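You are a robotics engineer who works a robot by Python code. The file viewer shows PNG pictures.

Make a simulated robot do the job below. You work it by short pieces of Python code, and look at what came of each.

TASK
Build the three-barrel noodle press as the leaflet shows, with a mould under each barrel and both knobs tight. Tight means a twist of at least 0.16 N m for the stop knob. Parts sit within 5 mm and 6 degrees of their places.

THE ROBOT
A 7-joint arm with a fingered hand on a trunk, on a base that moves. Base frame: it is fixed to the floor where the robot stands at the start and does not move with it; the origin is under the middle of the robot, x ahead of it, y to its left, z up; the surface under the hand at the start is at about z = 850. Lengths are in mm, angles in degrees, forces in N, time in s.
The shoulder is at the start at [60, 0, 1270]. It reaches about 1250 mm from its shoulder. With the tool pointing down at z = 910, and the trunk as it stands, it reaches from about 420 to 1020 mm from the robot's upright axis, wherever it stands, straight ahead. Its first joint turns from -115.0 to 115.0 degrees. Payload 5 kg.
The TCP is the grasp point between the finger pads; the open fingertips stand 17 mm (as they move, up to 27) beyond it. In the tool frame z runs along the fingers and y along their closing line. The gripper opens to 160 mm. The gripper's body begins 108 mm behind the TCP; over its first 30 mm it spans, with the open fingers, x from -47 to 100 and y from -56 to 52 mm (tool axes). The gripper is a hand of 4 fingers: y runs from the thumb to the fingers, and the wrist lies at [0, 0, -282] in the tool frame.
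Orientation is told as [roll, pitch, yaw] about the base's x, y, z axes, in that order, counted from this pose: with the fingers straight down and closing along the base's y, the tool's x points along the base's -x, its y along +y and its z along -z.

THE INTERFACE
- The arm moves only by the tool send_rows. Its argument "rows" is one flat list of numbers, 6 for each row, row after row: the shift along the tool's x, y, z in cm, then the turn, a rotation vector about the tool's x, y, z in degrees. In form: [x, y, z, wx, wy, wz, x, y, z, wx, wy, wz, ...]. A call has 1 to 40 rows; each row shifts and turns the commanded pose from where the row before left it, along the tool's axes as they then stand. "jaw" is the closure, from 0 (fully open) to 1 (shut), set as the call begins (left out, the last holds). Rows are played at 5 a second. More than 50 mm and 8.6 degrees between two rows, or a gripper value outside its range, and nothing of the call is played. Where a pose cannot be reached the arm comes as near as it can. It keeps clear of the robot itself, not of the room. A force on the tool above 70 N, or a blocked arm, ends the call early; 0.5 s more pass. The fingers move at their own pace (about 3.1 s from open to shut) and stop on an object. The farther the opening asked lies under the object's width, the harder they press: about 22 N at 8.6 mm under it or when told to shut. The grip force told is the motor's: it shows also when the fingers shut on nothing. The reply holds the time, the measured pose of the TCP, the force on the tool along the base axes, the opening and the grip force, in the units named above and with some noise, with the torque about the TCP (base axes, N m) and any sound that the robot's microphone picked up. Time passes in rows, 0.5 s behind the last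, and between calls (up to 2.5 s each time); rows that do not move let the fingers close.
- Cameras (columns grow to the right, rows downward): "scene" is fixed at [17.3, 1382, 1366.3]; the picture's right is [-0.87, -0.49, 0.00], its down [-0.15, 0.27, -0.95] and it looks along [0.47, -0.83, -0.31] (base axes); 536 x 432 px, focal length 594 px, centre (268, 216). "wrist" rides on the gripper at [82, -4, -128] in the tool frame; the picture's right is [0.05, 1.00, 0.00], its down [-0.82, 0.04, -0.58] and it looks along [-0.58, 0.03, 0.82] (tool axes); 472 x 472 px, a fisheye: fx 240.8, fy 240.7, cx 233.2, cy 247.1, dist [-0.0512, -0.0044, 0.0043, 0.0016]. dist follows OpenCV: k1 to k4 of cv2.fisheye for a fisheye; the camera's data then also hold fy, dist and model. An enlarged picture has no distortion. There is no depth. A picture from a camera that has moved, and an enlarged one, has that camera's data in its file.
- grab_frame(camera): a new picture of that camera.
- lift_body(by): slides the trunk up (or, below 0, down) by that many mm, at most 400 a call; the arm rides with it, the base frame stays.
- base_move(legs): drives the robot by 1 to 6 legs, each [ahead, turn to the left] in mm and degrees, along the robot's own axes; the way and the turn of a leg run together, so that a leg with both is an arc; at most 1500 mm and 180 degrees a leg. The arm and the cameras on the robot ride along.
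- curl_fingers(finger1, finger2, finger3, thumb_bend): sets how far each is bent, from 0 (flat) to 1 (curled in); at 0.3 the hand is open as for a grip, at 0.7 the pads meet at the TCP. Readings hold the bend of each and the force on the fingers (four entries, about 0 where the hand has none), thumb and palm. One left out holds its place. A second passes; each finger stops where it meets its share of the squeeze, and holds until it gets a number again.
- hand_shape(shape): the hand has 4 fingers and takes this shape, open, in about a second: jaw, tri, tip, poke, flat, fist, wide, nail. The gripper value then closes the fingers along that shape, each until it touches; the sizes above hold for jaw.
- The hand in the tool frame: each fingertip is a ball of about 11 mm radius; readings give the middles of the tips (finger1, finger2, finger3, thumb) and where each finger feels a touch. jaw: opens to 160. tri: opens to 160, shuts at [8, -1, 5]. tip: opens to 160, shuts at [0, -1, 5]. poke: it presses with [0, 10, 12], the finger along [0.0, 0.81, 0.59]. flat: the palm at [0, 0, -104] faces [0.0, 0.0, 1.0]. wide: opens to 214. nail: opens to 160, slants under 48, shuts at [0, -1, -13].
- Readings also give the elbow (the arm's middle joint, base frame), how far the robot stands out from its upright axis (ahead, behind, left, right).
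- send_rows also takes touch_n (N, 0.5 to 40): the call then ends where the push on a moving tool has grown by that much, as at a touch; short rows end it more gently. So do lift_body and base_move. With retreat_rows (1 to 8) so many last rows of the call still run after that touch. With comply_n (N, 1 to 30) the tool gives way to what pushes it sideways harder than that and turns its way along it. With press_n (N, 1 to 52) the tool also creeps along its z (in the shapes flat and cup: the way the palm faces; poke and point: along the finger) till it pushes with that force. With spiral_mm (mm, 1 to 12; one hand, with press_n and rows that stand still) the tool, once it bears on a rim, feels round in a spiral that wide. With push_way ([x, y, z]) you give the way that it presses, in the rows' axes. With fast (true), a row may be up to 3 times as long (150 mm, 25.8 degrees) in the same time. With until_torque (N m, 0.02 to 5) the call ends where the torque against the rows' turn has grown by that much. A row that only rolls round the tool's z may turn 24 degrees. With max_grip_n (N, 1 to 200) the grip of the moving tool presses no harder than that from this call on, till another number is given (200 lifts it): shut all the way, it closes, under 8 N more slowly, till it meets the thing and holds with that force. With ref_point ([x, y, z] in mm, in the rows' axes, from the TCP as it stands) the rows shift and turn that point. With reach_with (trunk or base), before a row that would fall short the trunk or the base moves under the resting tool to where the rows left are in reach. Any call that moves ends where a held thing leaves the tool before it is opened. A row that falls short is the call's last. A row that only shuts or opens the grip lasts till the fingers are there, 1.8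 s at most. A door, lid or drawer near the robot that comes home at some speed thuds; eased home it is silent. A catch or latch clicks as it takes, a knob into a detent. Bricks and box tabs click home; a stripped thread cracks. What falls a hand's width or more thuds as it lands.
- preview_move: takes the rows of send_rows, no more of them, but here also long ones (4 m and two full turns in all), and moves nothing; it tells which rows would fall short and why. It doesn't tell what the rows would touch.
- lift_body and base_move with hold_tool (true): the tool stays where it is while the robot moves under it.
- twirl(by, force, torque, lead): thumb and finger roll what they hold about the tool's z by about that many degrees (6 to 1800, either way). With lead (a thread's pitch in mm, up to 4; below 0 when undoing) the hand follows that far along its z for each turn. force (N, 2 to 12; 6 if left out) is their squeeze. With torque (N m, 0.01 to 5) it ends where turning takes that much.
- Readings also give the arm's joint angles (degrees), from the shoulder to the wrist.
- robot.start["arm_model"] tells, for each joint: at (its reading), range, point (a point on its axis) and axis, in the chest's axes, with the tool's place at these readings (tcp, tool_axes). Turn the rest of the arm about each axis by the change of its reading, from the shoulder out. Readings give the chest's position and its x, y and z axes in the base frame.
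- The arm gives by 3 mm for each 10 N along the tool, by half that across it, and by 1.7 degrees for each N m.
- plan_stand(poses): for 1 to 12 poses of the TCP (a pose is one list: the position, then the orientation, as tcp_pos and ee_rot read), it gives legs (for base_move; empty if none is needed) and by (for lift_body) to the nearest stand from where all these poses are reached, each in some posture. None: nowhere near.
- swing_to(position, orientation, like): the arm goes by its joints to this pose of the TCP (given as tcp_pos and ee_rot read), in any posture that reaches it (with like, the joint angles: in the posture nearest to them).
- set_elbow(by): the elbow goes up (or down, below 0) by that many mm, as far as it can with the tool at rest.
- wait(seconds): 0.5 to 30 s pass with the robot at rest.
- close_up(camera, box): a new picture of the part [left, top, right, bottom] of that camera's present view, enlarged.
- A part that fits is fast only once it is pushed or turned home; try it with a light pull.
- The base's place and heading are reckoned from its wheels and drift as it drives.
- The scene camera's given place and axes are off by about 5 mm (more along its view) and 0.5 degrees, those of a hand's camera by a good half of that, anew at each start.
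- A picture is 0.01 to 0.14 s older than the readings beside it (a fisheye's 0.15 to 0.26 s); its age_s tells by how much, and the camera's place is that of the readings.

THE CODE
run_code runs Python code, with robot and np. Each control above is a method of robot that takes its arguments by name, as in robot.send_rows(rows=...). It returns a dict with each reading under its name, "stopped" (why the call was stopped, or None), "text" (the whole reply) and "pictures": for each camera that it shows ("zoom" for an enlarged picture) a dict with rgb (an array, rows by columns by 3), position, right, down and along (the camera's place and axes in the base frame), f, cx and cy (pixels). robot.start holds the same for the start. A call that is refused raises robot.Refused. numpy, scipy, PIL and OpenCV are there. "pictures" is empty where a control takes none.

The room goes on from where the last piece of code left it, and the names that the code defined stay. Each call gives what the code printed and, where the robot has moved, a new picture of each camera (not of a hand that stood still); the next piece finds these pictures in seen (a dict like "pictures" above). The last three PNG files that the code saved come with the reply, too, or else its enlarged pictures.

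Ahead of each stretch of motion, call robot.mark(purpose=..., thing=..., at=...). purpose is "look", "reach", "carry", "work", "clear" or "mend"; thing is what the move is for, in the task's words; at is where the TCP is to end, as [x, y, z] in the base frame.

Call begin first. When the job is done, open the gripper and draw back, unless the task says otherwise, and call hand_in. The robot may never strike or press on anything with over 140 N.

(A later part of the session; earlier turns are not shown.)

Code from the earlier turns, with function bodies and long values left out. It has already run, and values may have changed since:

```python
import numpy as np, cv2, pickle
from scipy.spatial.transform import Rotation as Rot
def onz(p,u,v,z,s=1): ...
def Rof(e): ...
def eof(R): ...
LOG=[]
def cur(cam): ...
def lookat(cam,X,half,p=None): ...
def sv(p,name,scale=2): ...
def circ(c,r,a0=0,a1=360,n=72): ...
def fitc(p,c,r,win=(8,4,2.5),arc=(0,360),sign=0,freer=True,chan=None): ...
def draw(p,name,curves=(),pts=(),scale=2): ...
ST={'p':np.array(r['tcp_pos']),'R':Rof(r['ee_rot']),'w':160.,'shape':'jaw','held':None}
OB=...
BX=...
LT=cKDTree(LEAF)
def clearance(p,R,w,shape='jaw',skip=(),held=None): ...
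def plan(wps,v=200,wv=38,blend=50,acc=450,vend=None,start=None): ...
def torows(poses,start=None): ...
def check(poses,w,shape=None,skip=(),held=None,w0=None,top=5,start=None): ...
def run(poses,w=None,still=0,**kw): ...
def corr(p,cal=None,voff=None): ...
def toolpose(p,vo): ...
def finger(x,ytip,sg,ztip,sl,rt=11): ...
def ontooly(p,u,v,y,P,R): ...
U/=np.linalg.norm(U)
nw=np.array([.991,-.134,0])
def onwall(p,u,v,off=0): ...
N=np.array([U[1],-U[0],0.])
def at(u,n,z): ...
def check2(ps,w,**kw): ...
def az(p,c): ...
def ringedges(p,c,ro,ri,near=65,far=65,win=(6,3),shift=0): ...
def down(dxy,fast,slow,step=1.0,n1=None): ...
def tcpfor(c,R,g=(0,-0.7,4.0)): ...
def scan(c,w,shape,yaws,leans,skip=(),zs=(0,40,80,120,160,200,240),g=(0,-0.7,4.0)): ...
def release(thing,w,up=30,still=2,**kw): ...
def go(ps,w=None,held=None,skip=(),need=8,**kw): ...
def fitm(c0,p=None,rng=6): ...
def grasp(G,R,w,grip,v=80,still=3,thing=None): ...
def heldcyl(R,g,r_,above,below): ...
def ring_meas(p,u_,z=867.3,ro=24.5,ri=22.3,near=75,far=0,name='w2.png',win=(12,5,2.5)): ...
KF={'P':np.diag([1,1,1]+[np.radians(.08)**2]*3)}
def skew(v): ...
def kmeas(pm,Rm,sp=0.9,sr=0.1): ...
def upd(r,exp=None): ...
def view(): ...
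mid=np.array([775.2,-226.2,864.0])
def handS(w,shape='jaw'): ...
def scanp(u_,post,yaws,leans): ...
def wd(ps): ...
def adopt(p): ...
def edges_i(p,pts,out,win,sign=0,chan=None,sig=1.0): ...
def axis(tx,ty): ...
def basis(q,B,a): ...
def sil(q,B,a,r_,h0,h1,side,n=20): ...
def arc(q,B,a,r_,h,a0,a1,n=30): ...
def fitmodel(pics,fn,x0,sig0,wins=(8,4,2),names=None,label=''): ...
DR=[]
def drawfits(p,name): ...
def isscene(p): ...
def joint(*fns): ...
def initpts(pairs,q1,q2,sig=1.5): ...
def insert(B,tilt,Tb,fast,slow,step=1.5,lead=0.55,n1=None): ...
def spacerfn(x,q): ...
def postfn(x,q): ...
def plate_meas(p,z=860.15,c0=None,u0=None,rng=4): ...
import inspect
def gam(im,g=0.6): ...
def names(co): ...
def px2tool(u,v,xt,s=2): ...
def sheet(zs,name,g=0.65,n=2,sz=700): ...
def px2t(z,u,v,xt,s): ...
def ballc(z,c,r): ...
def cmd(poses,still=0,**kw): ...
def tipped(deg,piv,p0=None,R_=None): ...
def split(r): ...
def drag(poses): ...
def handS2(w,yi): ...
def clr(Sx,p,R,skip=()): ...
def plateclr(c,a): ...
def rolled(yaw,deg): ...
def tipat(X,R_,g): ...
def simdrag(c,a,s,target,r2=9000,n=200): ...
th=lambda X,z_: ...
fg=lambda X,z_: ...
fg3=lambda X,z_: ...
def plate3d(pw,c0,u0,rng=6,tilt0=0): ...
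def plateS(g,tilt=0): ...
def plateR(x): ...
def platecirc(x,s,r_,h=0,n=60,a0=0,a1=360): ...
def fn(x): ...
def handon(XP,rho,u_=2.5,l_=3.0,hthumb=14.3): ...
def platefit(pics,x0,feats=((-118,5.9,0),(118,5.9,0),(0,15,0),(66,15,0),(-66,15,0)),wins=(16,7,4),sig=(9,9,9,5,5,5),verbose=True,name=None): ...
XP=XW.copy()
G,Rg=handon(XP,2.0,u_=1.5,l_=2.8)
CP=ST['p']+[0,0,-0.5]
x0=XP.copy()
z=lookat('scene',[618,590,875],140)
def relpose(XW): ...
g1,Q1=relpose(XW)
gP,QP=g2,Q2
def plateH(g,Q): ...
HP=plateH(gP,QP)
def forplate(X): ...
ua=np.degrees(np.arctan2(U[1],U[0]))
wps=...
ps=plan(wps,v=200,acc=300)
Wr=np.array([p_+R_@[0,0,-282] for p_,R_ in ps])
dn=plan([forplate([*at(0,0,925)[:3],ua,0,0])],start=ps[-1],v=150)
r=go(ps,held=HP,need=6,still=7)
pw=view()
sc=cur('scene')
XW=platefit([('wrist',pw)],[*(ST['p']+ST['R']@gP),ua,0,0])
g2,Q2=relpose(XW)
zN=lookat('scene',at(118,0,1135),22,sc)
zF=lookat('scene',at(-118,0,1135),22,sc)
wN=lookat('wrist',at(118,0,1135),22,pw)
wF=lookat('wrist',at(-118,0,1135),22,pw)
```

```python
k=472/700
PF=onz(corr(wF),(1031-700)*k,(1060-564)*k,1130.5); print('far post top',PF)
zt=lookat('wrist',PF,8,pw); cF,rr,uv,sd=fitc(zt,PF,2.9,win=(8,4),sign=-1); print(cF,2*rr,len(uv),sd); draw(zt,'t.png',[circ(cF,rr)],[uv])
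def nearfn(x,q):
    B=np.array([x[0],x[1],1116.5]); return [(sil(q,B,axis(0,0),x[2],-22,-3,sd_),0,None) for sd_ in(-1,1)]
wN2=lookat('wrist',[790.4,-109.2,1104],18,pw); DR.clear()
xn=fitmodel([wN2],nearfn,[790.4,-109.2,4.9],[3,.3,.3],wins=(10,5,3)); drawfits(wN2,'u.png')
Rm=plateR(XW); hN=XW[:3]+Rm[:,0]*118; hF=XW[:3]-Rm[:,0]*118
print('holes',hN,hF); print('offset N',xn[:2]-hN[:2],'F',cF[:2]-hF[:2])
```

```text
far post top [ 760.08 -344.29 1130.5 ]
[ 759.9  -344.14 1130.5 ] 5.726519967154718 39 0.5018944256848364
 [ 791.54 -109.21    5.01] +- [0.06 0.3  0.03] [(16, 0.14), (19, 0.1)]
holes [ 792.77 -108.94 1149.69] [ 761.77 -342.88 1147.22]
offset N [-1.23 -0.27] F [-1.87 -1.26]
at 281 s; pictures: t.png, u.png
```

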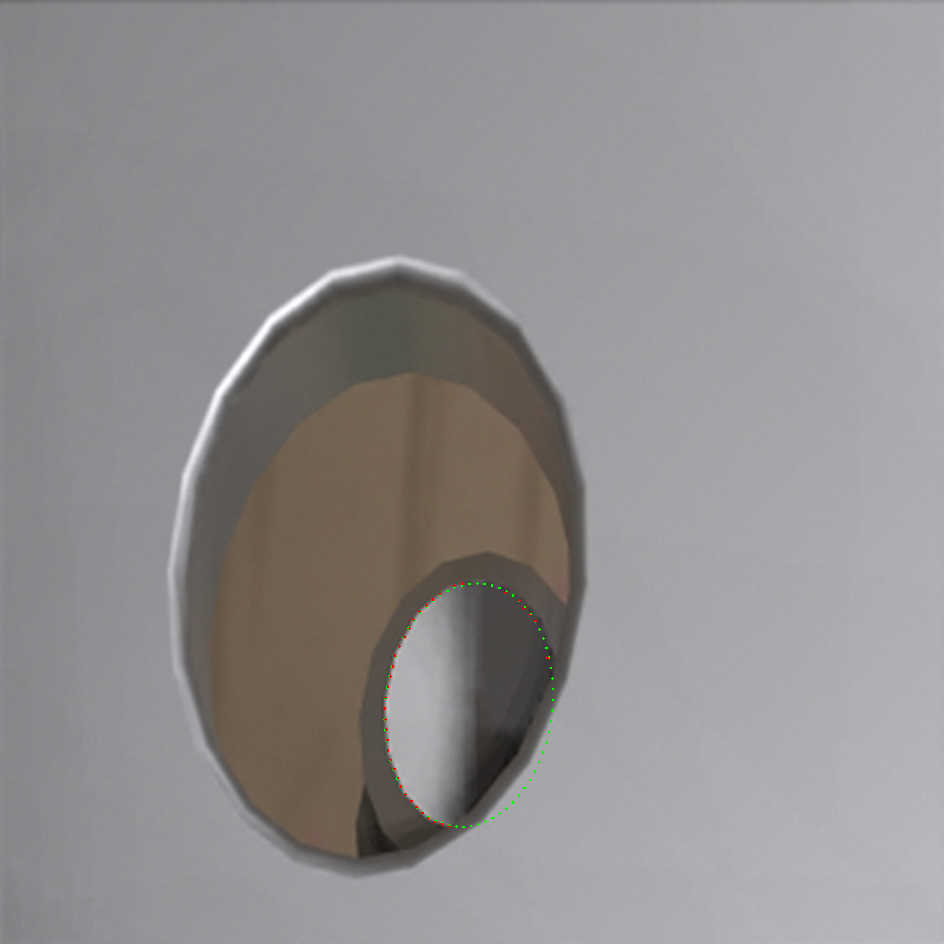

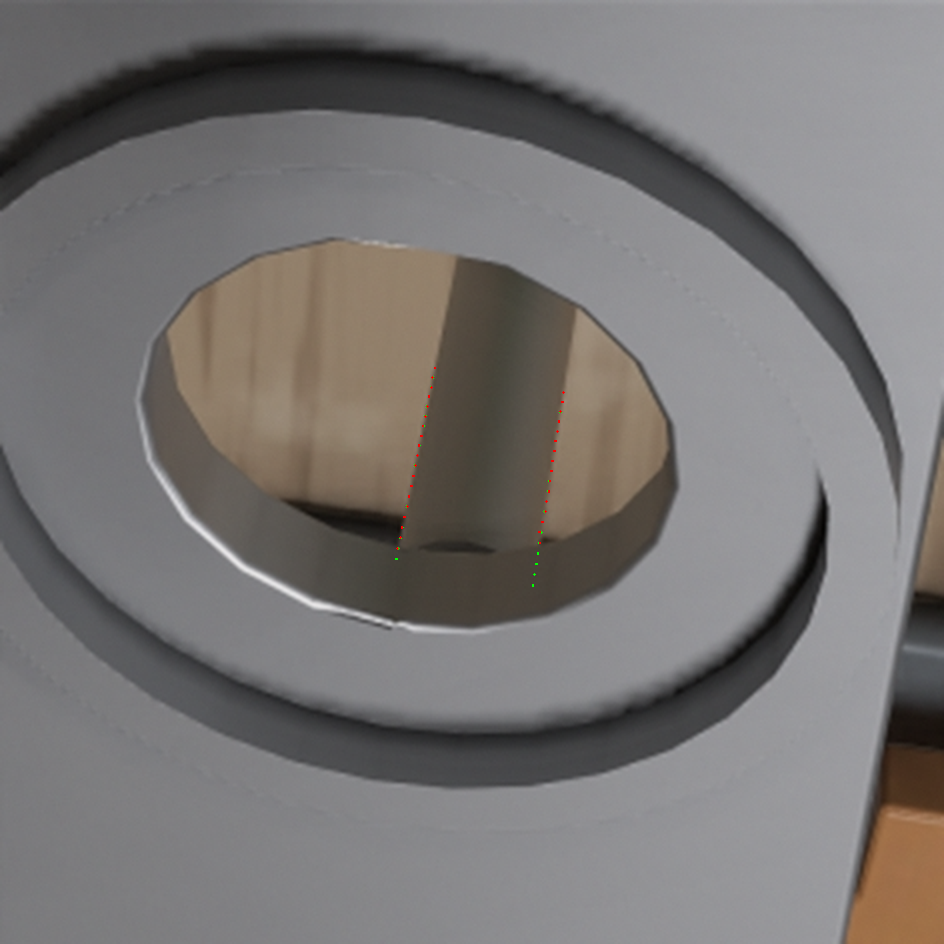

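```python
gP,QP=g2,Q2; HP=plateH(gP,QP)
PT=[775.65,-227.2]; da=82.35
ps=[forplate([*PT,z_,da,0,0]) for z_ in (1146,1143,1140.5,1138.5,1137,1135.5,1133.5,1131,1128.5,1126.5)]
p_a=(ST['p'],ST['R']); ps[0]=((ps[0][0]+p_a[0])/2+[0,0,-1],Rot.from_rotvec(Rot.from_matrix(ps[0][1]@p_a[1].T).as_rotvec()/2).as_matrix()@p_a[1])
r=run(ps,touch_n=1.5); r=run([],still=4)
pw=view(); sc=cur('scene')
XW=platefit([('wrist',pw)],[*(ST['p']+ST['R']@gP),da,0,0]); g2,Q2=relpose(XW); print(g2,np.degrees(Rot.from_matrix(Q2@QP.T).as_rotvec()))
zN=lookat('scene',at(118,0,1125),18,sc)
wN=lookat('wrist',at(118,0,1127),14,pw); wF=lookat('wrist',at(-118,0,1127),12,pw)
sheet([zN,wN,wF],'t.png',0.7)
```

```text
t 283.8 tcp [774.1, -223.7, 1132.3] [-8.1, 1.4, 83.1] F [0.0, 0.0, -2.4] T [0.02, -0.01, 0.04] w 51.8 grip 13.8 [0.0, 13.4, 0.1, 0.1, 12.4, 0.1] 
   dev [0.91 0.67 0.77 0.15 0.29 0.13] est [ 773.48 -224.18 1131.72]
    ['touch: [-, [0.0, 27.0, 6.0], -, [1.8, -29.4, 6.0]]']
t 284.7 tcp [774.4, -224.0, 1132.0] [-8.1, 1.4, 83.1] F [0.2, 0.13, -2.54] T [0.02, 0.03, 0.01] w 51.8 grip 14.0 [0.0, 13.3, 0.0, 0.1, 12.5, 0.0] 
   dev [0.92 0.18 0.28 0.12 0.22 0.09] est [ 773.52 -224.17 1131.73]
    ['touch: [-, [0.0, 26.5, 6.2], -, [2.5, -29.9, 5.9]]']
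plate [ 775.86 -226.68 1126.68   82.36    0.1     0.16] +- [0.03 0.04 0.07 0.02 0.04 0.37] med 0.4 [48, 47, 48, 48, 48]
[ 2.39 -2.04  5.47] [-0.03 -0.07  0.04]
at 285 s; pictures: scene, wrist, t.png
```

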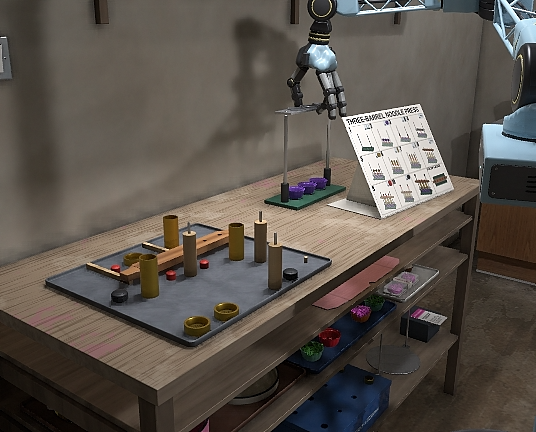

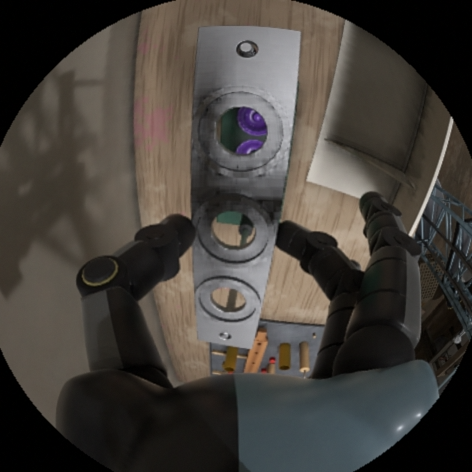

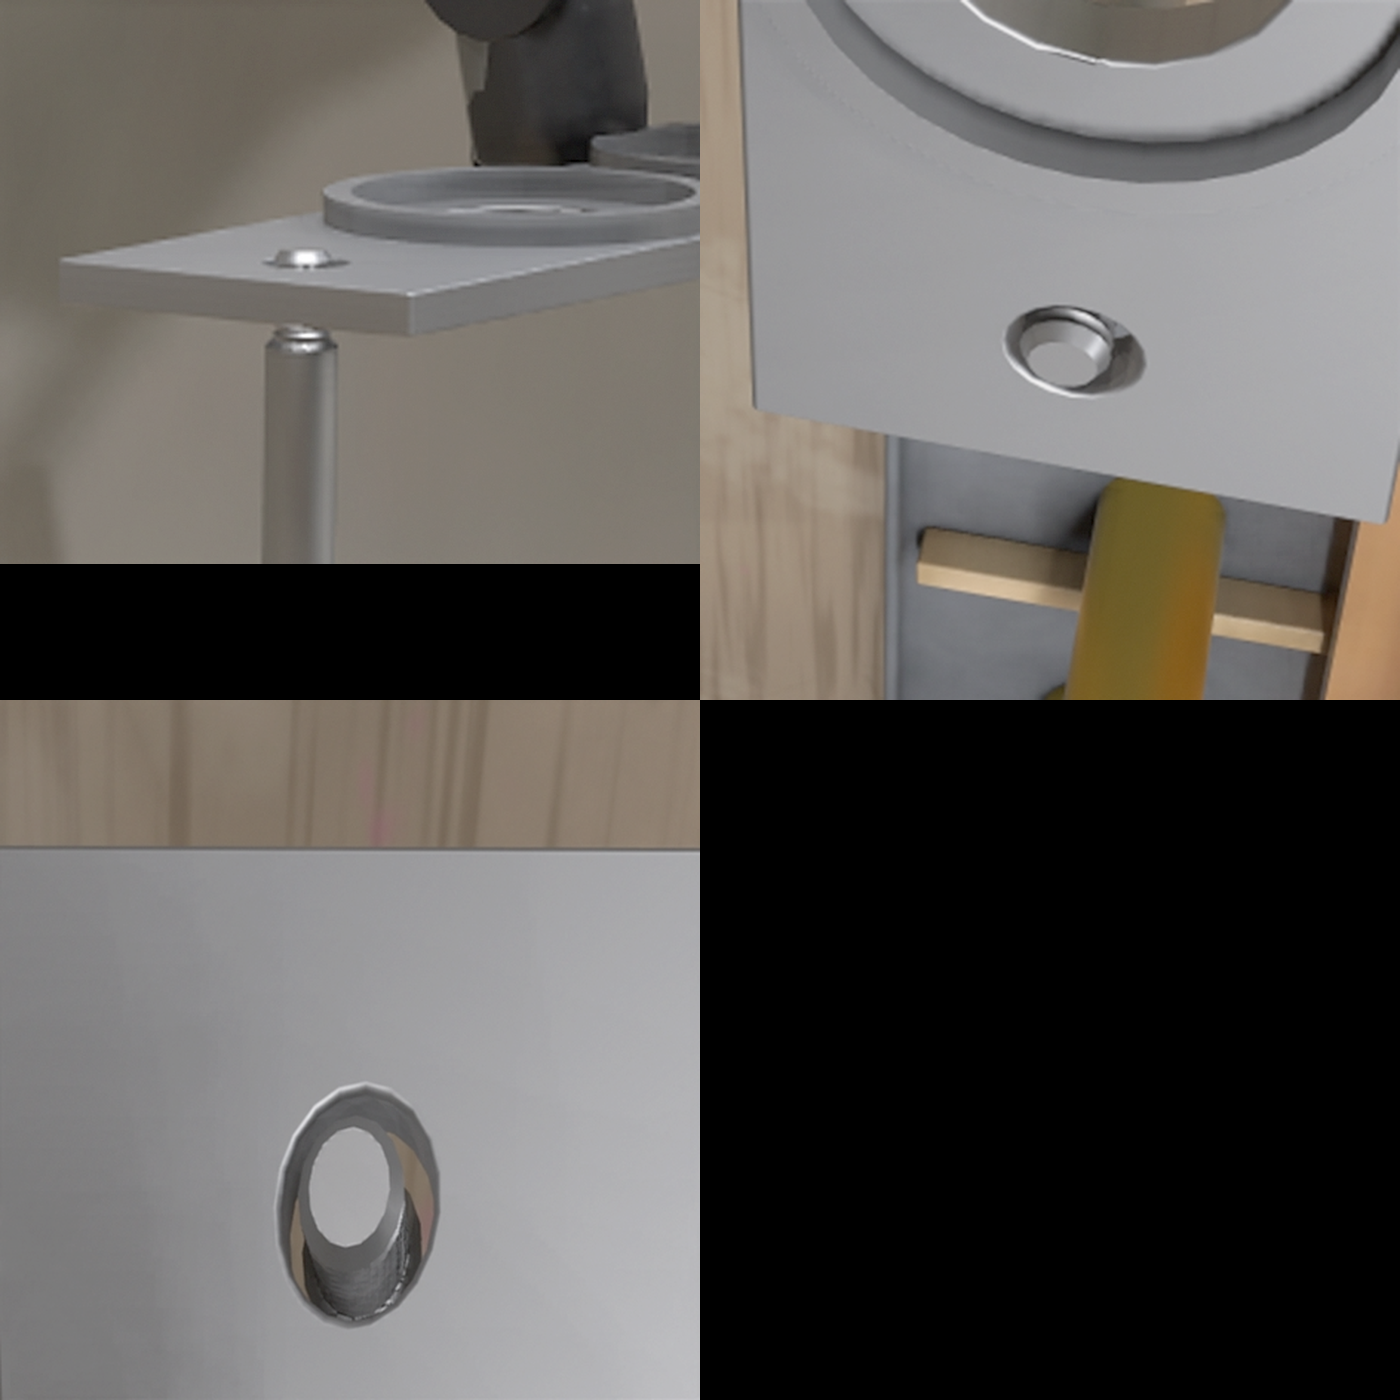

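```python
r=run(down([0.4,-0.2],1.5,12,step=1.5,n1=2),touch_n=2.0)
if not r['stopped']:
    q=ST['p'].copy(); q[2]=925+5.5+12
    ps=plan([(q,ST['R'])],v=55,acc=100)
    r=run(ps,comply_n=1.5); r=run([],still=3)
pw=view(); sc=cur('scene')
XW=platefit([('wrist',pw)],[*(ST['p']+ST['R']@gP),da,0,0]); g2,Q2=relpose(XW); print(g2,np.degrees(Rot.from_matrix(Q2@QP.T).as_rotvec()))
z=lookat('scene',at(0,0,930),130,sc); sv(z,'s.png')
```

```text
t 287.0 tcp [775.7, -225.4, 1120.0] [-8.1, 1.4, 83.1] F [-1.6, 0.5, -1.4] T [-0.02, 0.02, 0.03] w 51.8 grip 14.0 [0.0, 13.9, 0.0, 0.1, 11.5, 0.0] 
   dev [ 1.92 -1.36  1.77  0.1   0.17  0.08] est [ 774.17 -224.28 1118.58]
    ['touch: [-, [0.5, 27.7, 5.5], -, [2.0, -29.7, 6.4]]']
t 289.5 tcp [776.7, -227.6, 1096.5] [-17.4, 1.5, 82.3] F [-3.5, 0.0, 3.9] T [-0.09, -1.01, -0.11] w 32.1 grip 14.0 [0.0, 17.5, 0.0, 0.0, 27.4, 0.1] STOP: stopped in row 9: the force on the tool passed its limit at 72 N (the readings are from af
   dev [  2.53  -3.32 154.    -1.2   -9.07  -0.49] est [ 775.41 -225.87 1096.5 ]
    ['touch: [-, [-0.1, 27.6, -6.7], -, [-1.2, -23.3, 12.7]]', 'stops so far: 1, the hardest at 72 N']
t 290.2 tcp [776.3, -227.6, 1096.7] [-17.3, 1.5, 82.3] F [-1.06, 0.79, 3.59] T [-0.15, -1.07, -0.11] w 32.1 grip 13.9 [0.0, 17.7, 0.0, 0.0, 28.4, 0.0] 
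   dev [ 0.89 -1.73  0.2   0.    0.01 -0.01] est [ 775.46 -225.98 1096.52]
    ['touch: [-, [0.4, 28.4, -7.1], -, [-0.9, -22.4, 12.6]]', 'stops so far: 1, the hardest at 72 N']
plate [ 778.14 -227.85 1092.39   81.55   -0.66    4.38] +- [0.05 0.05 0.1  0.03 0.06 0.5 ] med 0.59 [34, 26, 30, 20, 25]
[ 1.96 -1.46  4.45] [-13.34   0.6   -0.08]
at 290 s; hardest force stop 72 N; pictures: scene, wrist, s.png
```

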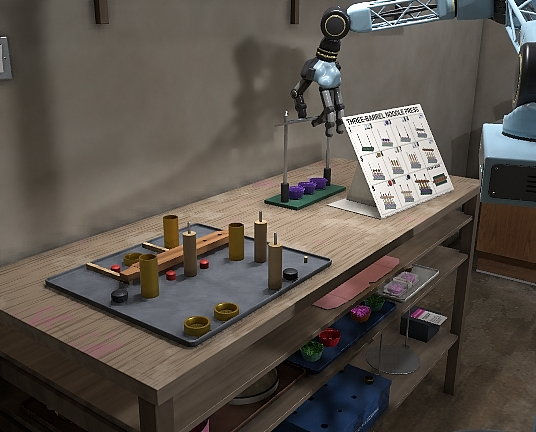

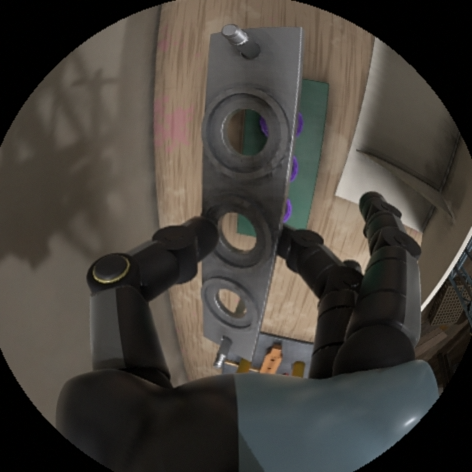

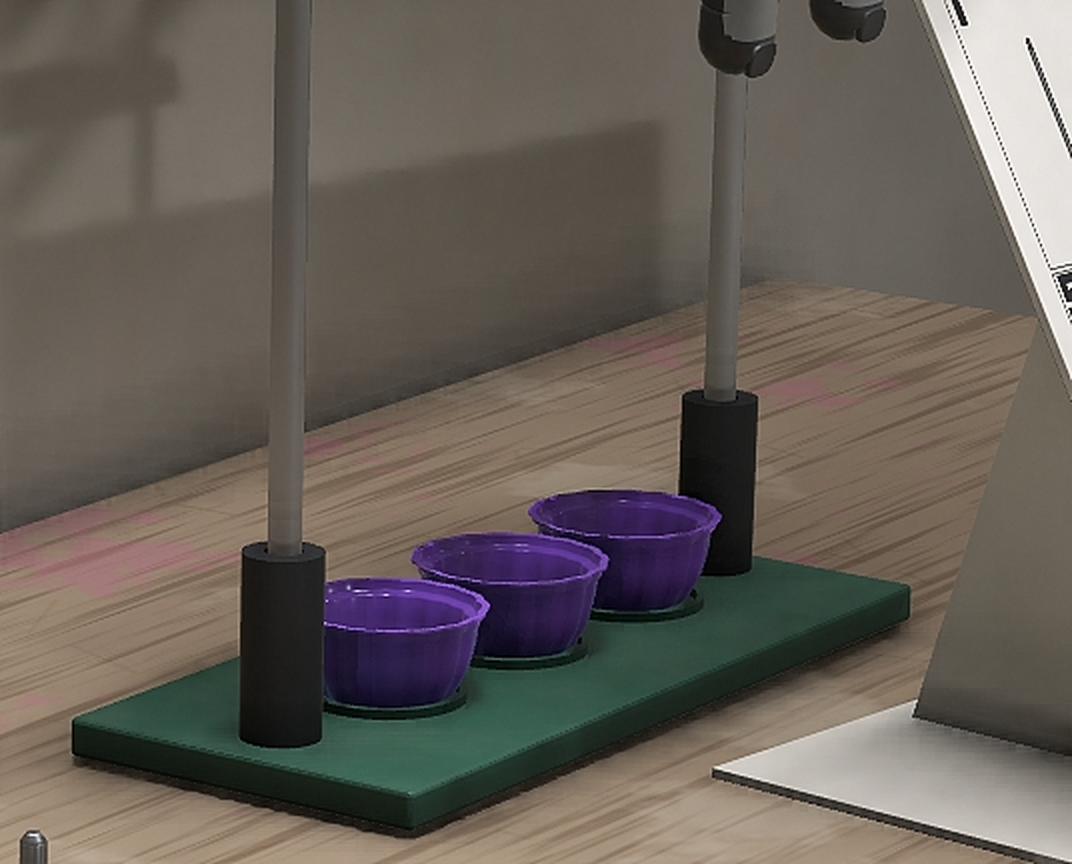

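```python
print(LOG[-2]['text']); print(r['fingertips'])
ST['p'],ST['R']=np.array(r['tcp_pos']),Rof(r['ee_rot'])
z1=lookat('scene',at(50,0,1100),90,sc); sv(z1,'s.png'); sv(pw,'w.png')
zN=lookat('scene',at(118,0,1100),26,sc); zM=lookat('scene',at(0,0,1098),40,sc)
wN=lookat('wrist',at(118,0,1105),22,pw); wF=lookat('wrist',at(-118,0,1105),20,pw)
sheet([zN,zM,wN,wF],'t.png',0.7)
```

```text
t: 289.5
tcp_pos: [776.7, -227.6, 1096.5]
ee_rot: [-17.4, 1.5, 82.3]
contact_force: [-3.5, 0.0, 3.9]
torque: [-0.09, -1.01, -0.11]
gripper_width: 32.1
grasp_force: 14.0
shape: tip
bend: [0.27, 0.63, 0.27, 0.62]
finger forces: [0.0, 17.5, 0.0, 0.0, 27.4, 0.1]
fingertips: [[30.0, 95.0, 4.7], [-0.6, 24.2, 6.0], [-30.0, 95.0, 4.4], [0.7, -23.5, 0.2]]
touch: [-, [-0.1, 27.6, -6.7], -, [-1.2, -23.3, 12.7]]
joint angles: [87.8, 69.3, 82.0, 99.8, -80.8, 64.5, -149.9]
elbow: [251.1, -321.3, 1438.4]
joints allow a turn about the tool's z of: [360.0, -20.0]
trunk travel left (down, up): [-623.0, 367.0]
robot x, y, heading: [47.9, 116.5, 10.7]
stands out: [721.0, 310.0, 350.0, 561.0]
chest position: [43.7, 115.8, 1266.7]
chest axes: [[0.9822, 0.1878, 0.0006], [-0.1878, 0.9822, -0.0002], [-0.0006, 0.0001, 1.0]]
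stops so far: 1, the hardest at 72 N
stopped in row 9: the force on the tool passed its limit at 72 N (the readings are from after the stop); the commanded pose is now the measured one
[[30.0, 95.0, 4.7], [-0.6, 24.2, 6.0], [-30.0, 95.0, 4.4], [-0.5, -23.4, 1.8]]
at 290 s; pictures: s.png, w.png, t.png
```

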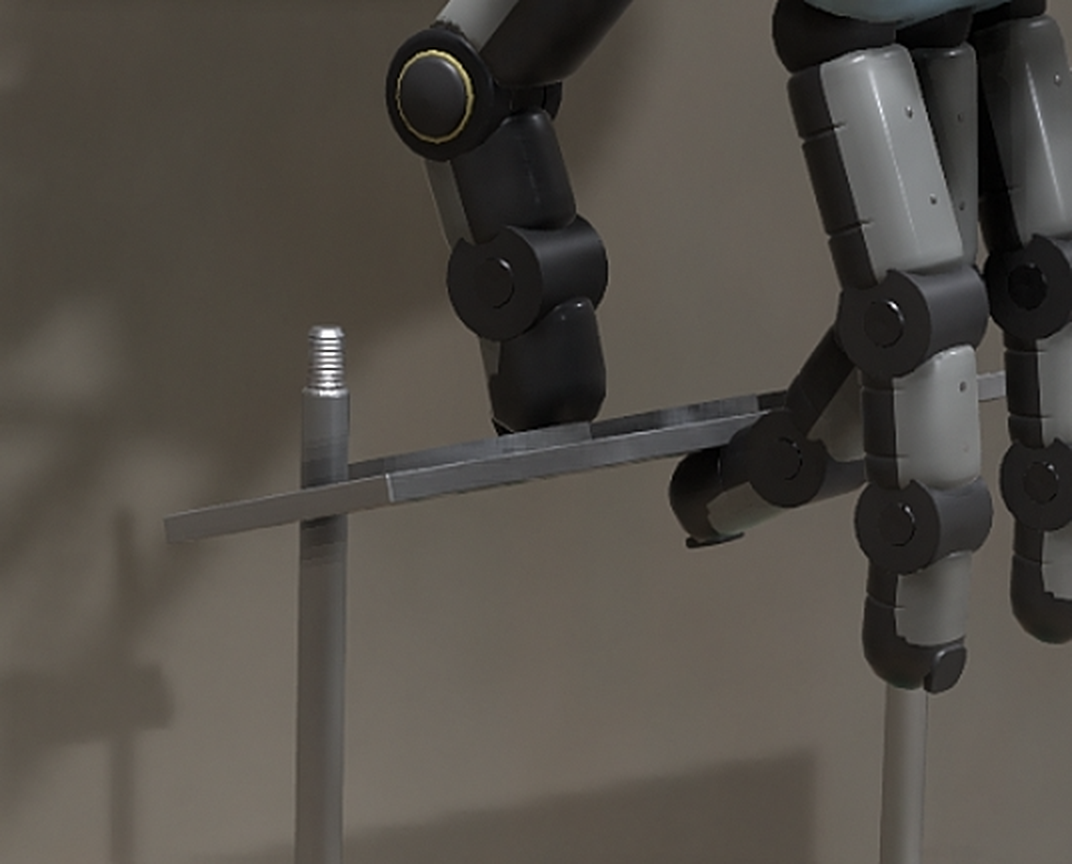

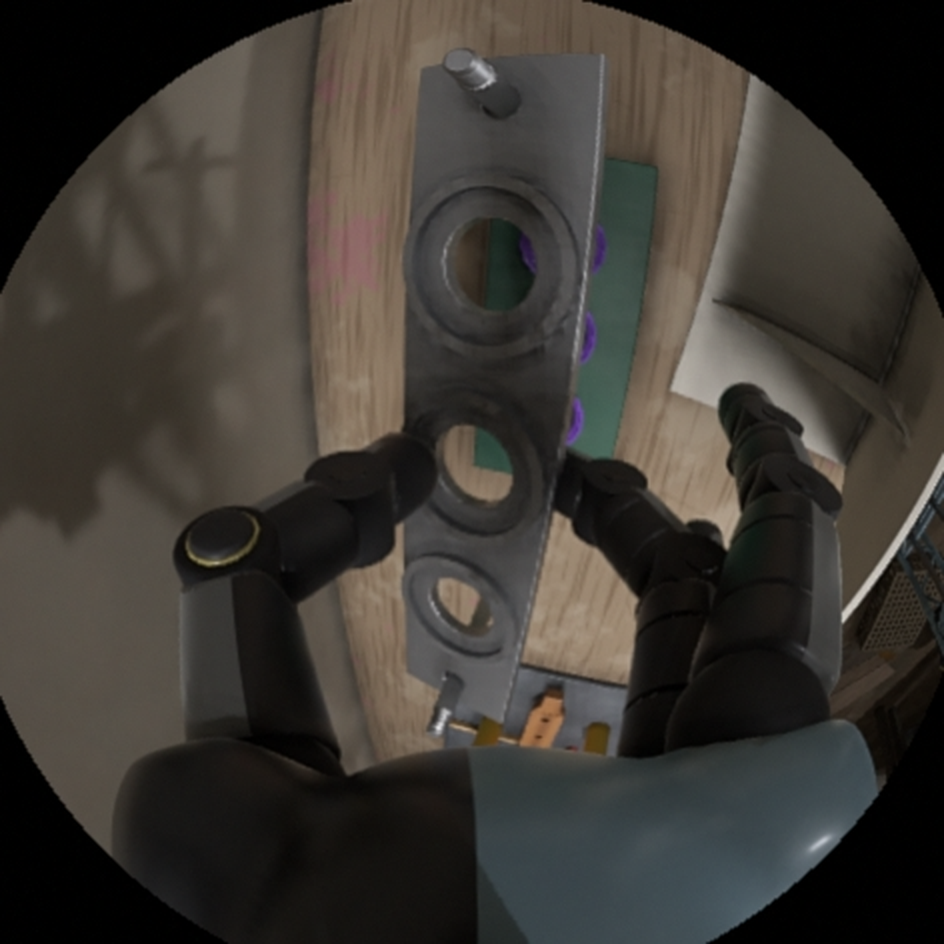

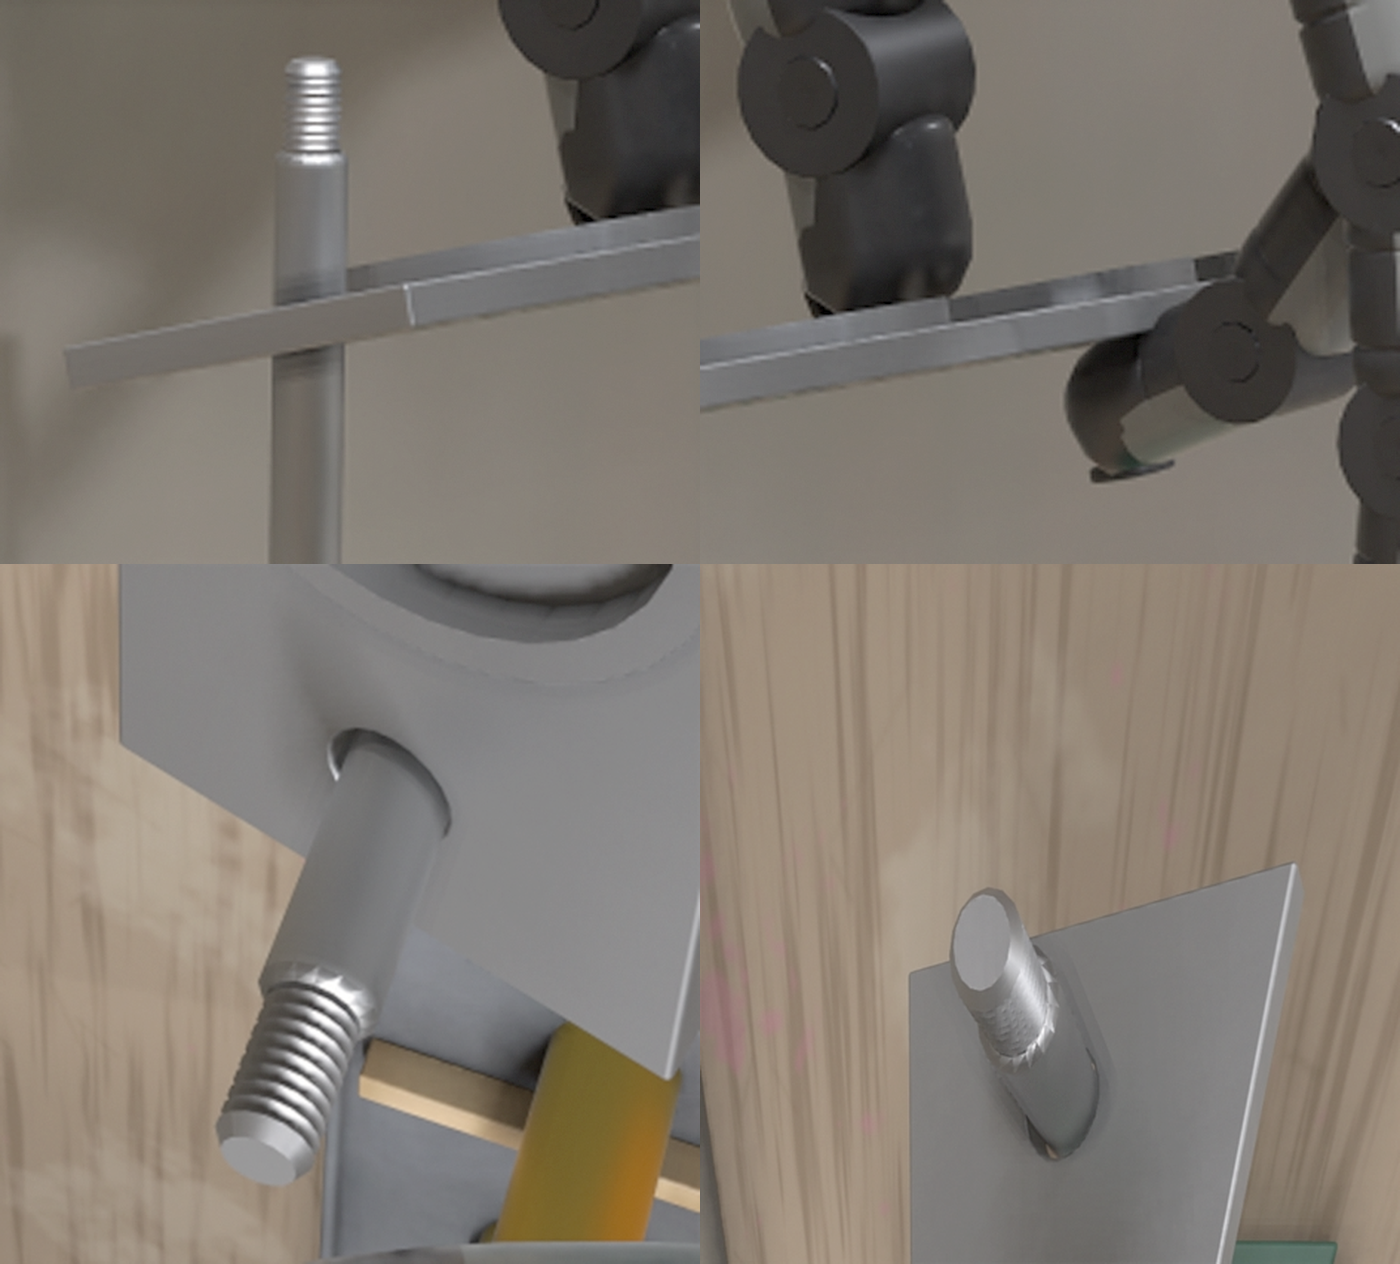

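```python
Pm,Rm_=toolpose(pw,{}); print(Pm,eof(Rm_))
ST['p']=(ST['p']+Pm)/2; KF['P']=np.diag([.6,.6,.6]+[np.radians(.1)**2]*3)
Cf=ST['p']+ST['R']@[0,24.2,6.0]; print('finger',Cf,'n',(Cf-mid)@N)
R5=Rof([-15.5,1.0,82.4]); P5=Cf+[0,0,0.5]-R5@[0,33.5,6.0]; print(P5, ST['R'].T@(P5-ST['p']))
for rl in (-15.5,-12,-9):
    R6=Rof([rl,1.0,82.4]); 
    for zf in (1050,1000,950,907):
        P6=np.r_[Cf[:2],zf]-R6@[0,33.5,6.0]; o=clearance(P6,R6,46,'tip',skip=('floor',)); print(rl,zf,[(n,round(float(d),1)) for n,d in sorted(o.items(),key=lambda x:x[1])[:4]])
Sx=handS(46,'tip'); X=Sx[:,:3]@R5.T+np.r_[Cf[:2],907]-R5@[0,33.5,6.0]; dq=LT.query(X)[0]-Sx[:,3]; 
for i in np.argsort(dq)[:6]: print(Sx[i],X[i],dq[i],LT.data[LT.query(X[i])[1]])
```

```text
[ 776.27 -224.31 1095.73] [-17.42   1.55  82.32]
finger [ 755.11 -223.44 1083.3 ] n -20.275372109729584
[ 785.56 -227.24 1098.53] [ 0.09 -9.62  0.58]
-15.5 1050 [('leaf', 38.2), ('postF', 52.5), ('postN', 75.6), ('m1', 146.5)]
-15.5 1000 [('postF', 12.4), ('leaf', 52.6), ('postN', 60.9), ('m1', 96.5)]
-15.5 950 [('postF', 10.4), ('leaf', 36.3), ('m1', 46.5), ('m0', 58.7)]
-15.5 907 [('m1', 3.5), ('postF', 10.4), ('leaf', 22.5), ('gbase', 29.4)]
-12 1050 [('leaf', 40.9), ('postF', 50.1), ('postN', 74.2), ('m1', 146.5)]
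-12 1000 [('postF', 9.6), ('leaf', 53.2), ('postN', 60.7), ('m1', 96.5)]
-12 950 [('postF', 7.8), ('leaf', 37.0), ('m1', 46.5), ('m0', 58.7)]
-12 907 [('m1', 3.5), ('postF', 7.8), ('leaf', 23.3), ('m0', 31.0)]
-9 1050 [('leaf', 43.3), ('postF', 48.4), ('postN', 73.2), ('m1', 146.5)]
-9 1000 [('postF', 9.2), ('leaf', 54.0), ('postN', 60.9), ('m1', 96.5)]
-9 950 [('postF', 7.8), ('leaf', 37.7), ('m1', 46.5), ('m0', 58.7)]
-9 907 [('m1', 3.5), ('postF', 7.8), ('leaf', 24.4), ('m0', 31.0)]
[ 30.   104.5    0.53  11.  ] [ 681.85 -244.16  893.82] 22.513922793028947 [ 649.79 -248.    884.84]
[ 30.   103.06  -6.32  11.  ] [ 681.43 -243.98  900.81] 24.662565408385944 [ 649.79 -248.    884.84]
[ 30.   101.62 -13.17  11.  ] [ 681.   -243.8   907.79] 26.09005954980983 [ 646.05 -247.    895.79]
[ 30.    98.74 -26.87  14.5 ] [ 680.15 -243.44  921.76] 26.291474293637663 [ 642.32 -246.    906.74]
[ 30.   100.18 -20.02  11.  ] [ 680.58 -243.62  914.78] 28.16920356836181 [ 642.32 -246.    906.74]
[ 30.    98.74 -26.87  11.  ] [ 680.15 -243.44  921.76] 29.791474293637663 [ 642.32 -246.    906.74]
at 290 s; pictures: none, as the robot has not moved
```

```python
robot.mark(purpose='mend',thing='plate',at=P5.tolist())
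p_a,R_a=ST['p'].copy(),ST['R'].copy(); rv=Rot.from_matrix(R5@R_a.T).as_rotvec()
ps=[(p_a+(P5-p_a)*t,Rot.from_rotvec(rv*t).as_matrix()@R_a) for t in (.35,.75,1)]
r=run(ps,w=46,still=5); print(r['fingertips'])
sc=cur('scene'); z1=lookat('scene',at(50,0,1100),90,sc); sv(z1,'s.png'); pw=view(); sv(pw,'w.png')
```

```text
t 292.3 tcp [783.4, -227.4, 1095.9] [-13.5, 0.9, 82.5] F [-1.01, 0.65, -1.37] T [-0.01, -0.06, -0.03] w 47.6 grip 0.2 [0.0, 2.0, 0.0, 0.1, 0.0, 0.0] 
   dev [-2.16 -0.16 -2.63  0.36  1.97  0.07] est [ 784.62 -227.31 1097.38]
    ['touch: [-, [0.2, 36.2, -8.6], -, -]', 'stops so far: 1, the hardest at 72 N']
[[30.0, 122.6, -14.0], [-0.2, 34.5, 6.3], [-30.0, 122.0, -12.5], [0.2, -34.9, 4.0]]
at 292 s; pictures: scene, wrist, s.png, w.png
```

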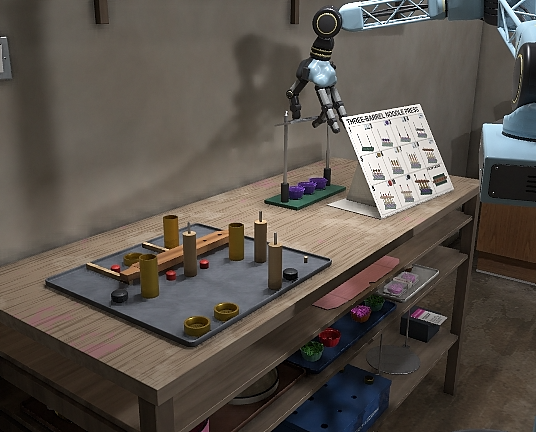

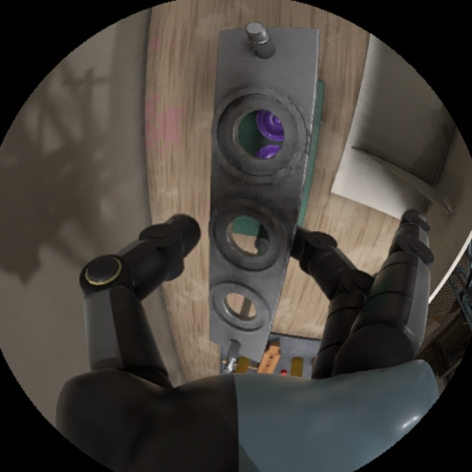

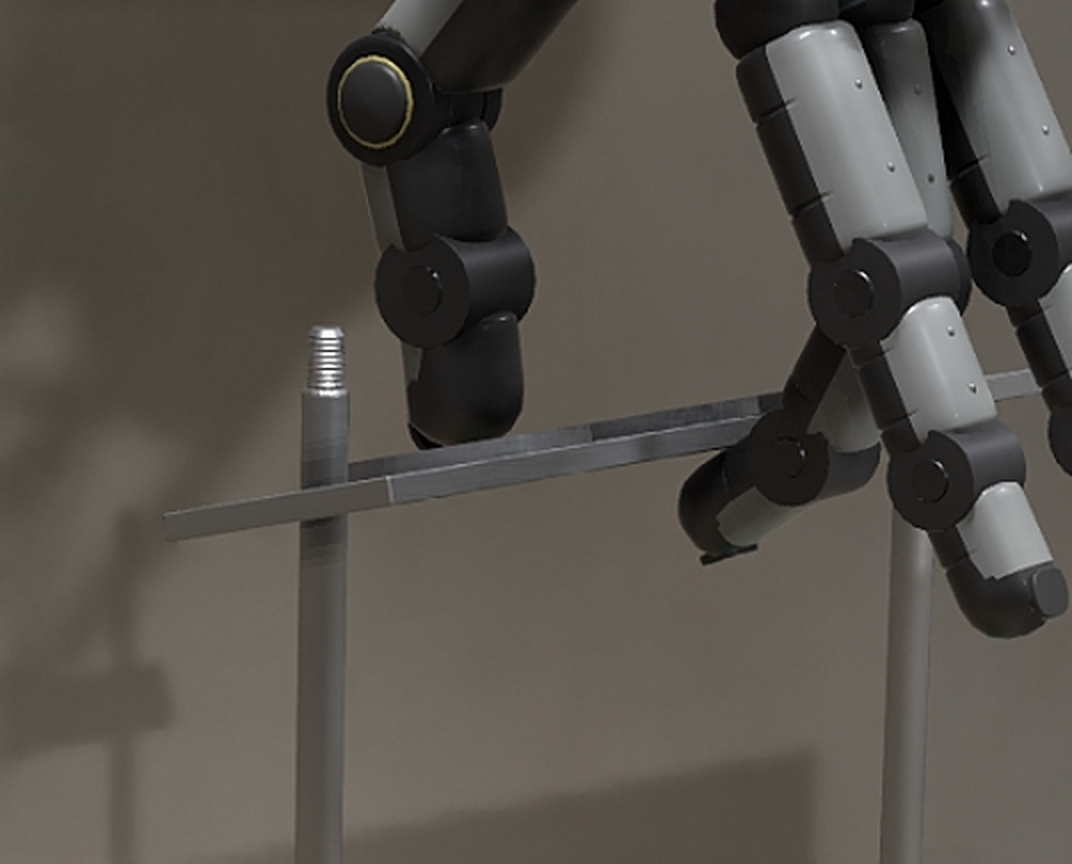

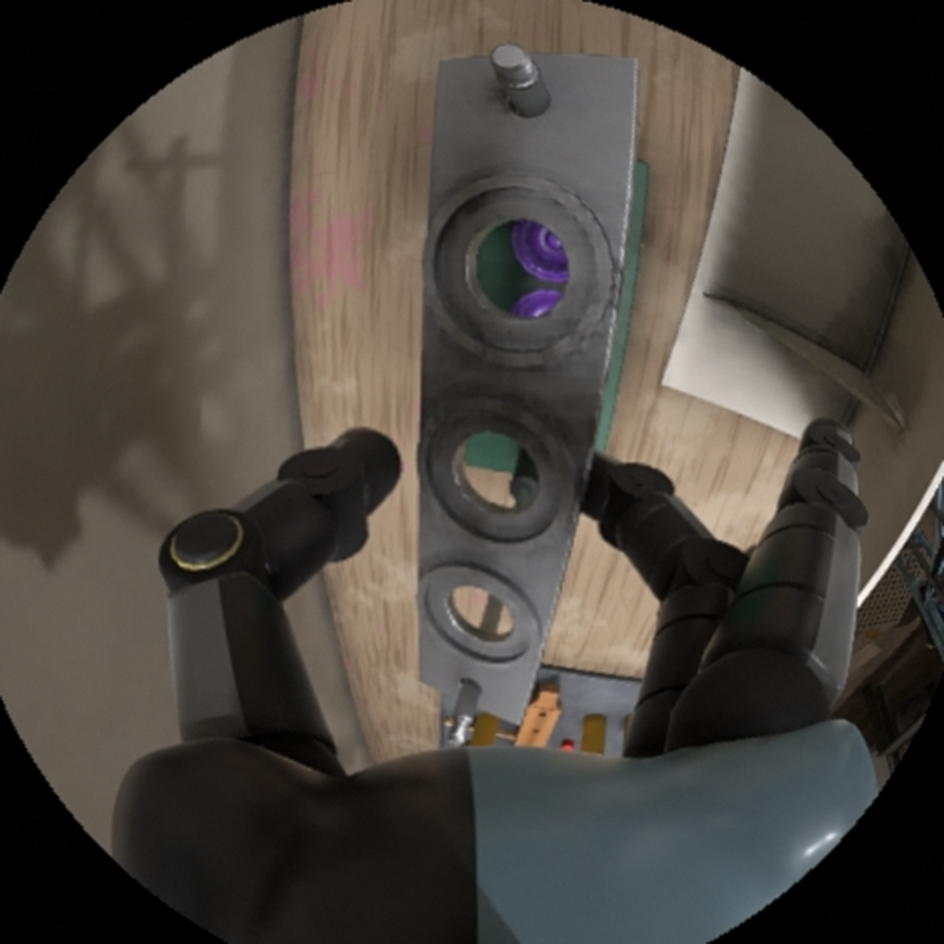

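```python
ST['R']=Rof([-13.5,0.9,82.5]); KF['P'][3:,3:]=np.eye(3)*np.radians(.1)**2
_handS0=handS
IDLE=[None]
def handS(w,shape='jaw'):
    o=_handS0(w,shape)
    if shape=='tip':
        o=np.vstack([o]+[np.array(finger(x,124,1,-14,-36)) for x in(-30,30)])
    return o
for zf in (1050,1000,950,925,905):
    P6=ST['p']+[0,0,zf-(ST['p']+ST['R']@[0,34.5,6.3])[2]]; o=clearance(P6,ST['R'],46,'tip',skip=('floor',)); print(zf,P6,[(n,round(float(d),1)) for n,d in sorted(o.items(),key=lambda x:x[1])[:4]])
robot.mark(purpose='carry',thing='plate',at=[784.0,-227.3,922.0])
r=run(plan([(ST['p']+[0,0,-12],ST['R'])],v=15,acc=40),still=3); print(r['fingertips'])
sc=cur('scene'); z1=lookat('scene',at(50,0,1100),90,sc); sv(z1,'s.png')
```

```text
1050 [ 784.53 -226.74 1064.18] [('leaf', 26.8), ('postF', 52.0), ('postN', 75.2), ('m1', 147.0)]
1000 [ 784.53 -226.74 1014.18] [('postF', 11.2), ('leaf', 33.6), ('postN', 60.6), ('m1', 97.0)]
950 [ 784.53 -226.74  964.18] [('postF', 9.1), ('leaf', 17.5), ('m1', 47.0), ('m0', 59.2)]
925 [ 784.53 -226.74  939.18] [('postF', 9.1), ('leaf', 9.8), ('m1', 22.0), ('m0', 40.5)]
905 [ 784.53 -226.74  919.18] [('m1', 2.0), ('leaf', 4.9), ('postF', 9.1), ('gbase', 29.5)]
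t 294.2 tcp [784.6, -227.3, 1084.2] [-13.4, 0.9, 82.5] F [-0.29, -0.09, -1.09] T [0.05, -0.01, 0.01] w 46.0 grip 0.0 [0.1, 0.6, 0.0, 0.0, 0.0, 0.1] 
   dev [ 0.07 -0.56 -0.49  0.01  0.1  -0.  ] est [ 784.54 -226.88 1084.57]
    ['touch: [-, [0.5, 35.2, -11.2], -, -]', 'stops so far: 1, the hardest at 72 N']
[[30.8, 122.8, -13.1], [0.3, 33.1, 6.2], [-30.5, 121.9, -13.2], [0.2, -34.9, 4.0]]
at 294 s; pictures: scene, wrist, s.png
```

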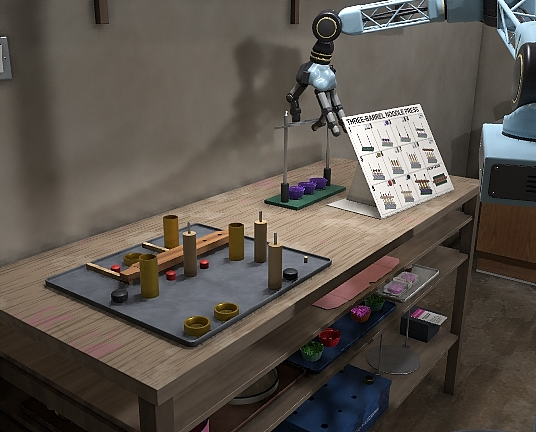

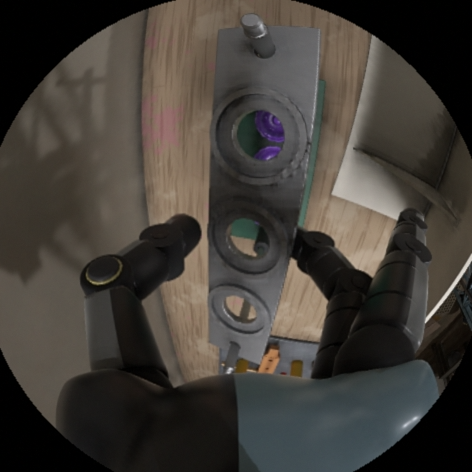

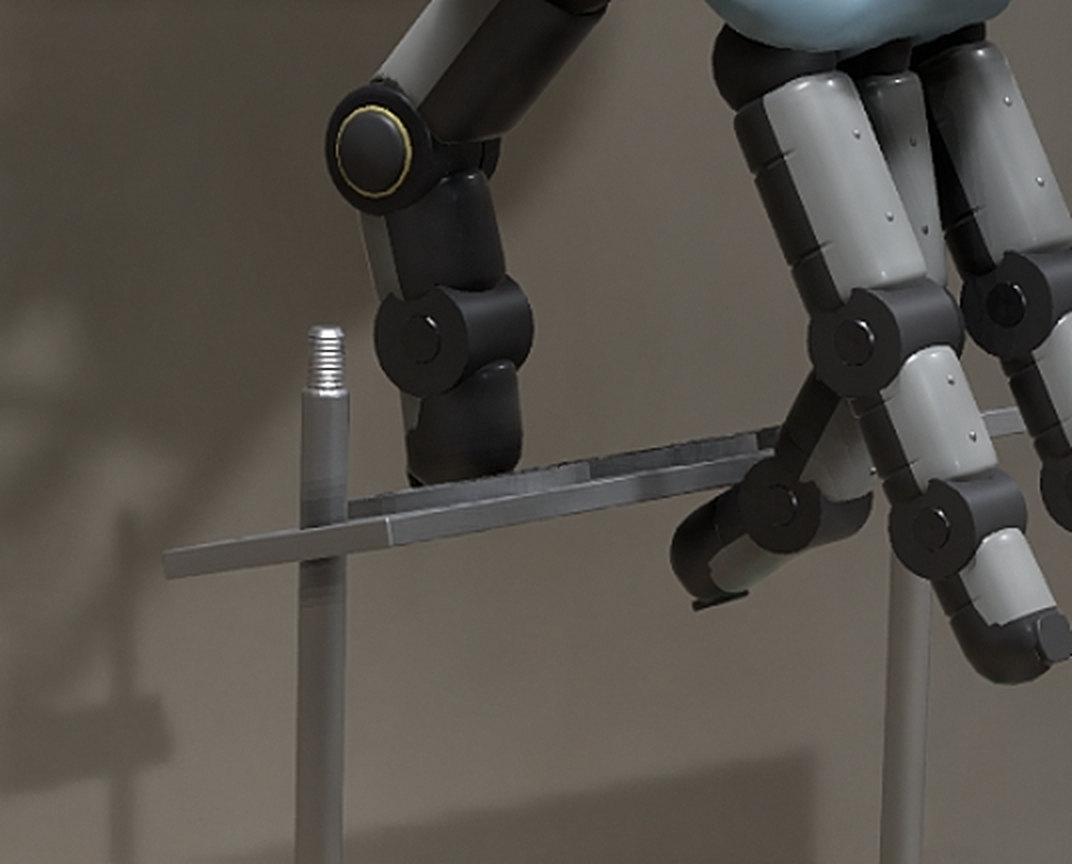

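```python
gF2=np.array([0,33.3,6.2]); Cf=ST['p']+ST['R']@gF2; print(Cf,(Cf-mid)@N)
R6=Rof([-10.5,0.9,82.5]); P6=np.r_[Cf[:2]-N[:2]*1.0,926]-R6@gF2
ps=plan([(P6,R6)],v=40,acc=60)
r=go(ps,need=6,still=3); print(r['fingertips'])
sc=cur('scene'); z1=lookat('scene',at(30,0,925),120,sc); sv(z1,'s.png')
```

```text
[ 753.83 -223.06 1070.8 ] -21.59357652766217
22 rows; clearance [('postF', (7.6, 21)), ('leaf', (11.3, 21)), ('m1', (22.7, 21)), ('m0', (41.3, 21)), ('m2', (41.8, 21))]
t 299.7 tcp [784.4, -229.5, 936.1] [-10.6, 1.2, 82.7] F [-0.39, -0.14, -1.01] T [0.0, -0.04, 0.01] w 46.6 grip 0.0 [0.0, 0.9, 0.0, 0.0, 0.0, 0.1] 
   dev [ 0.19 -2.64 -2.06 -0.31 -0.06  0.2 ] est [ 784.32 -228.17  937.28]
    ['touch: [-, [0.3, 35.2, -9.6], -, -]', 'stops so far: 1, the hardest at 72 N']
[[30.8, 122.8, -13.1], [0.3, 33.1, 6.2], [-30.5, 121.9, -13.2], [0.2, -34.9, 4.0]]
at 300 s; pictures: scene, wrist, s.png
```

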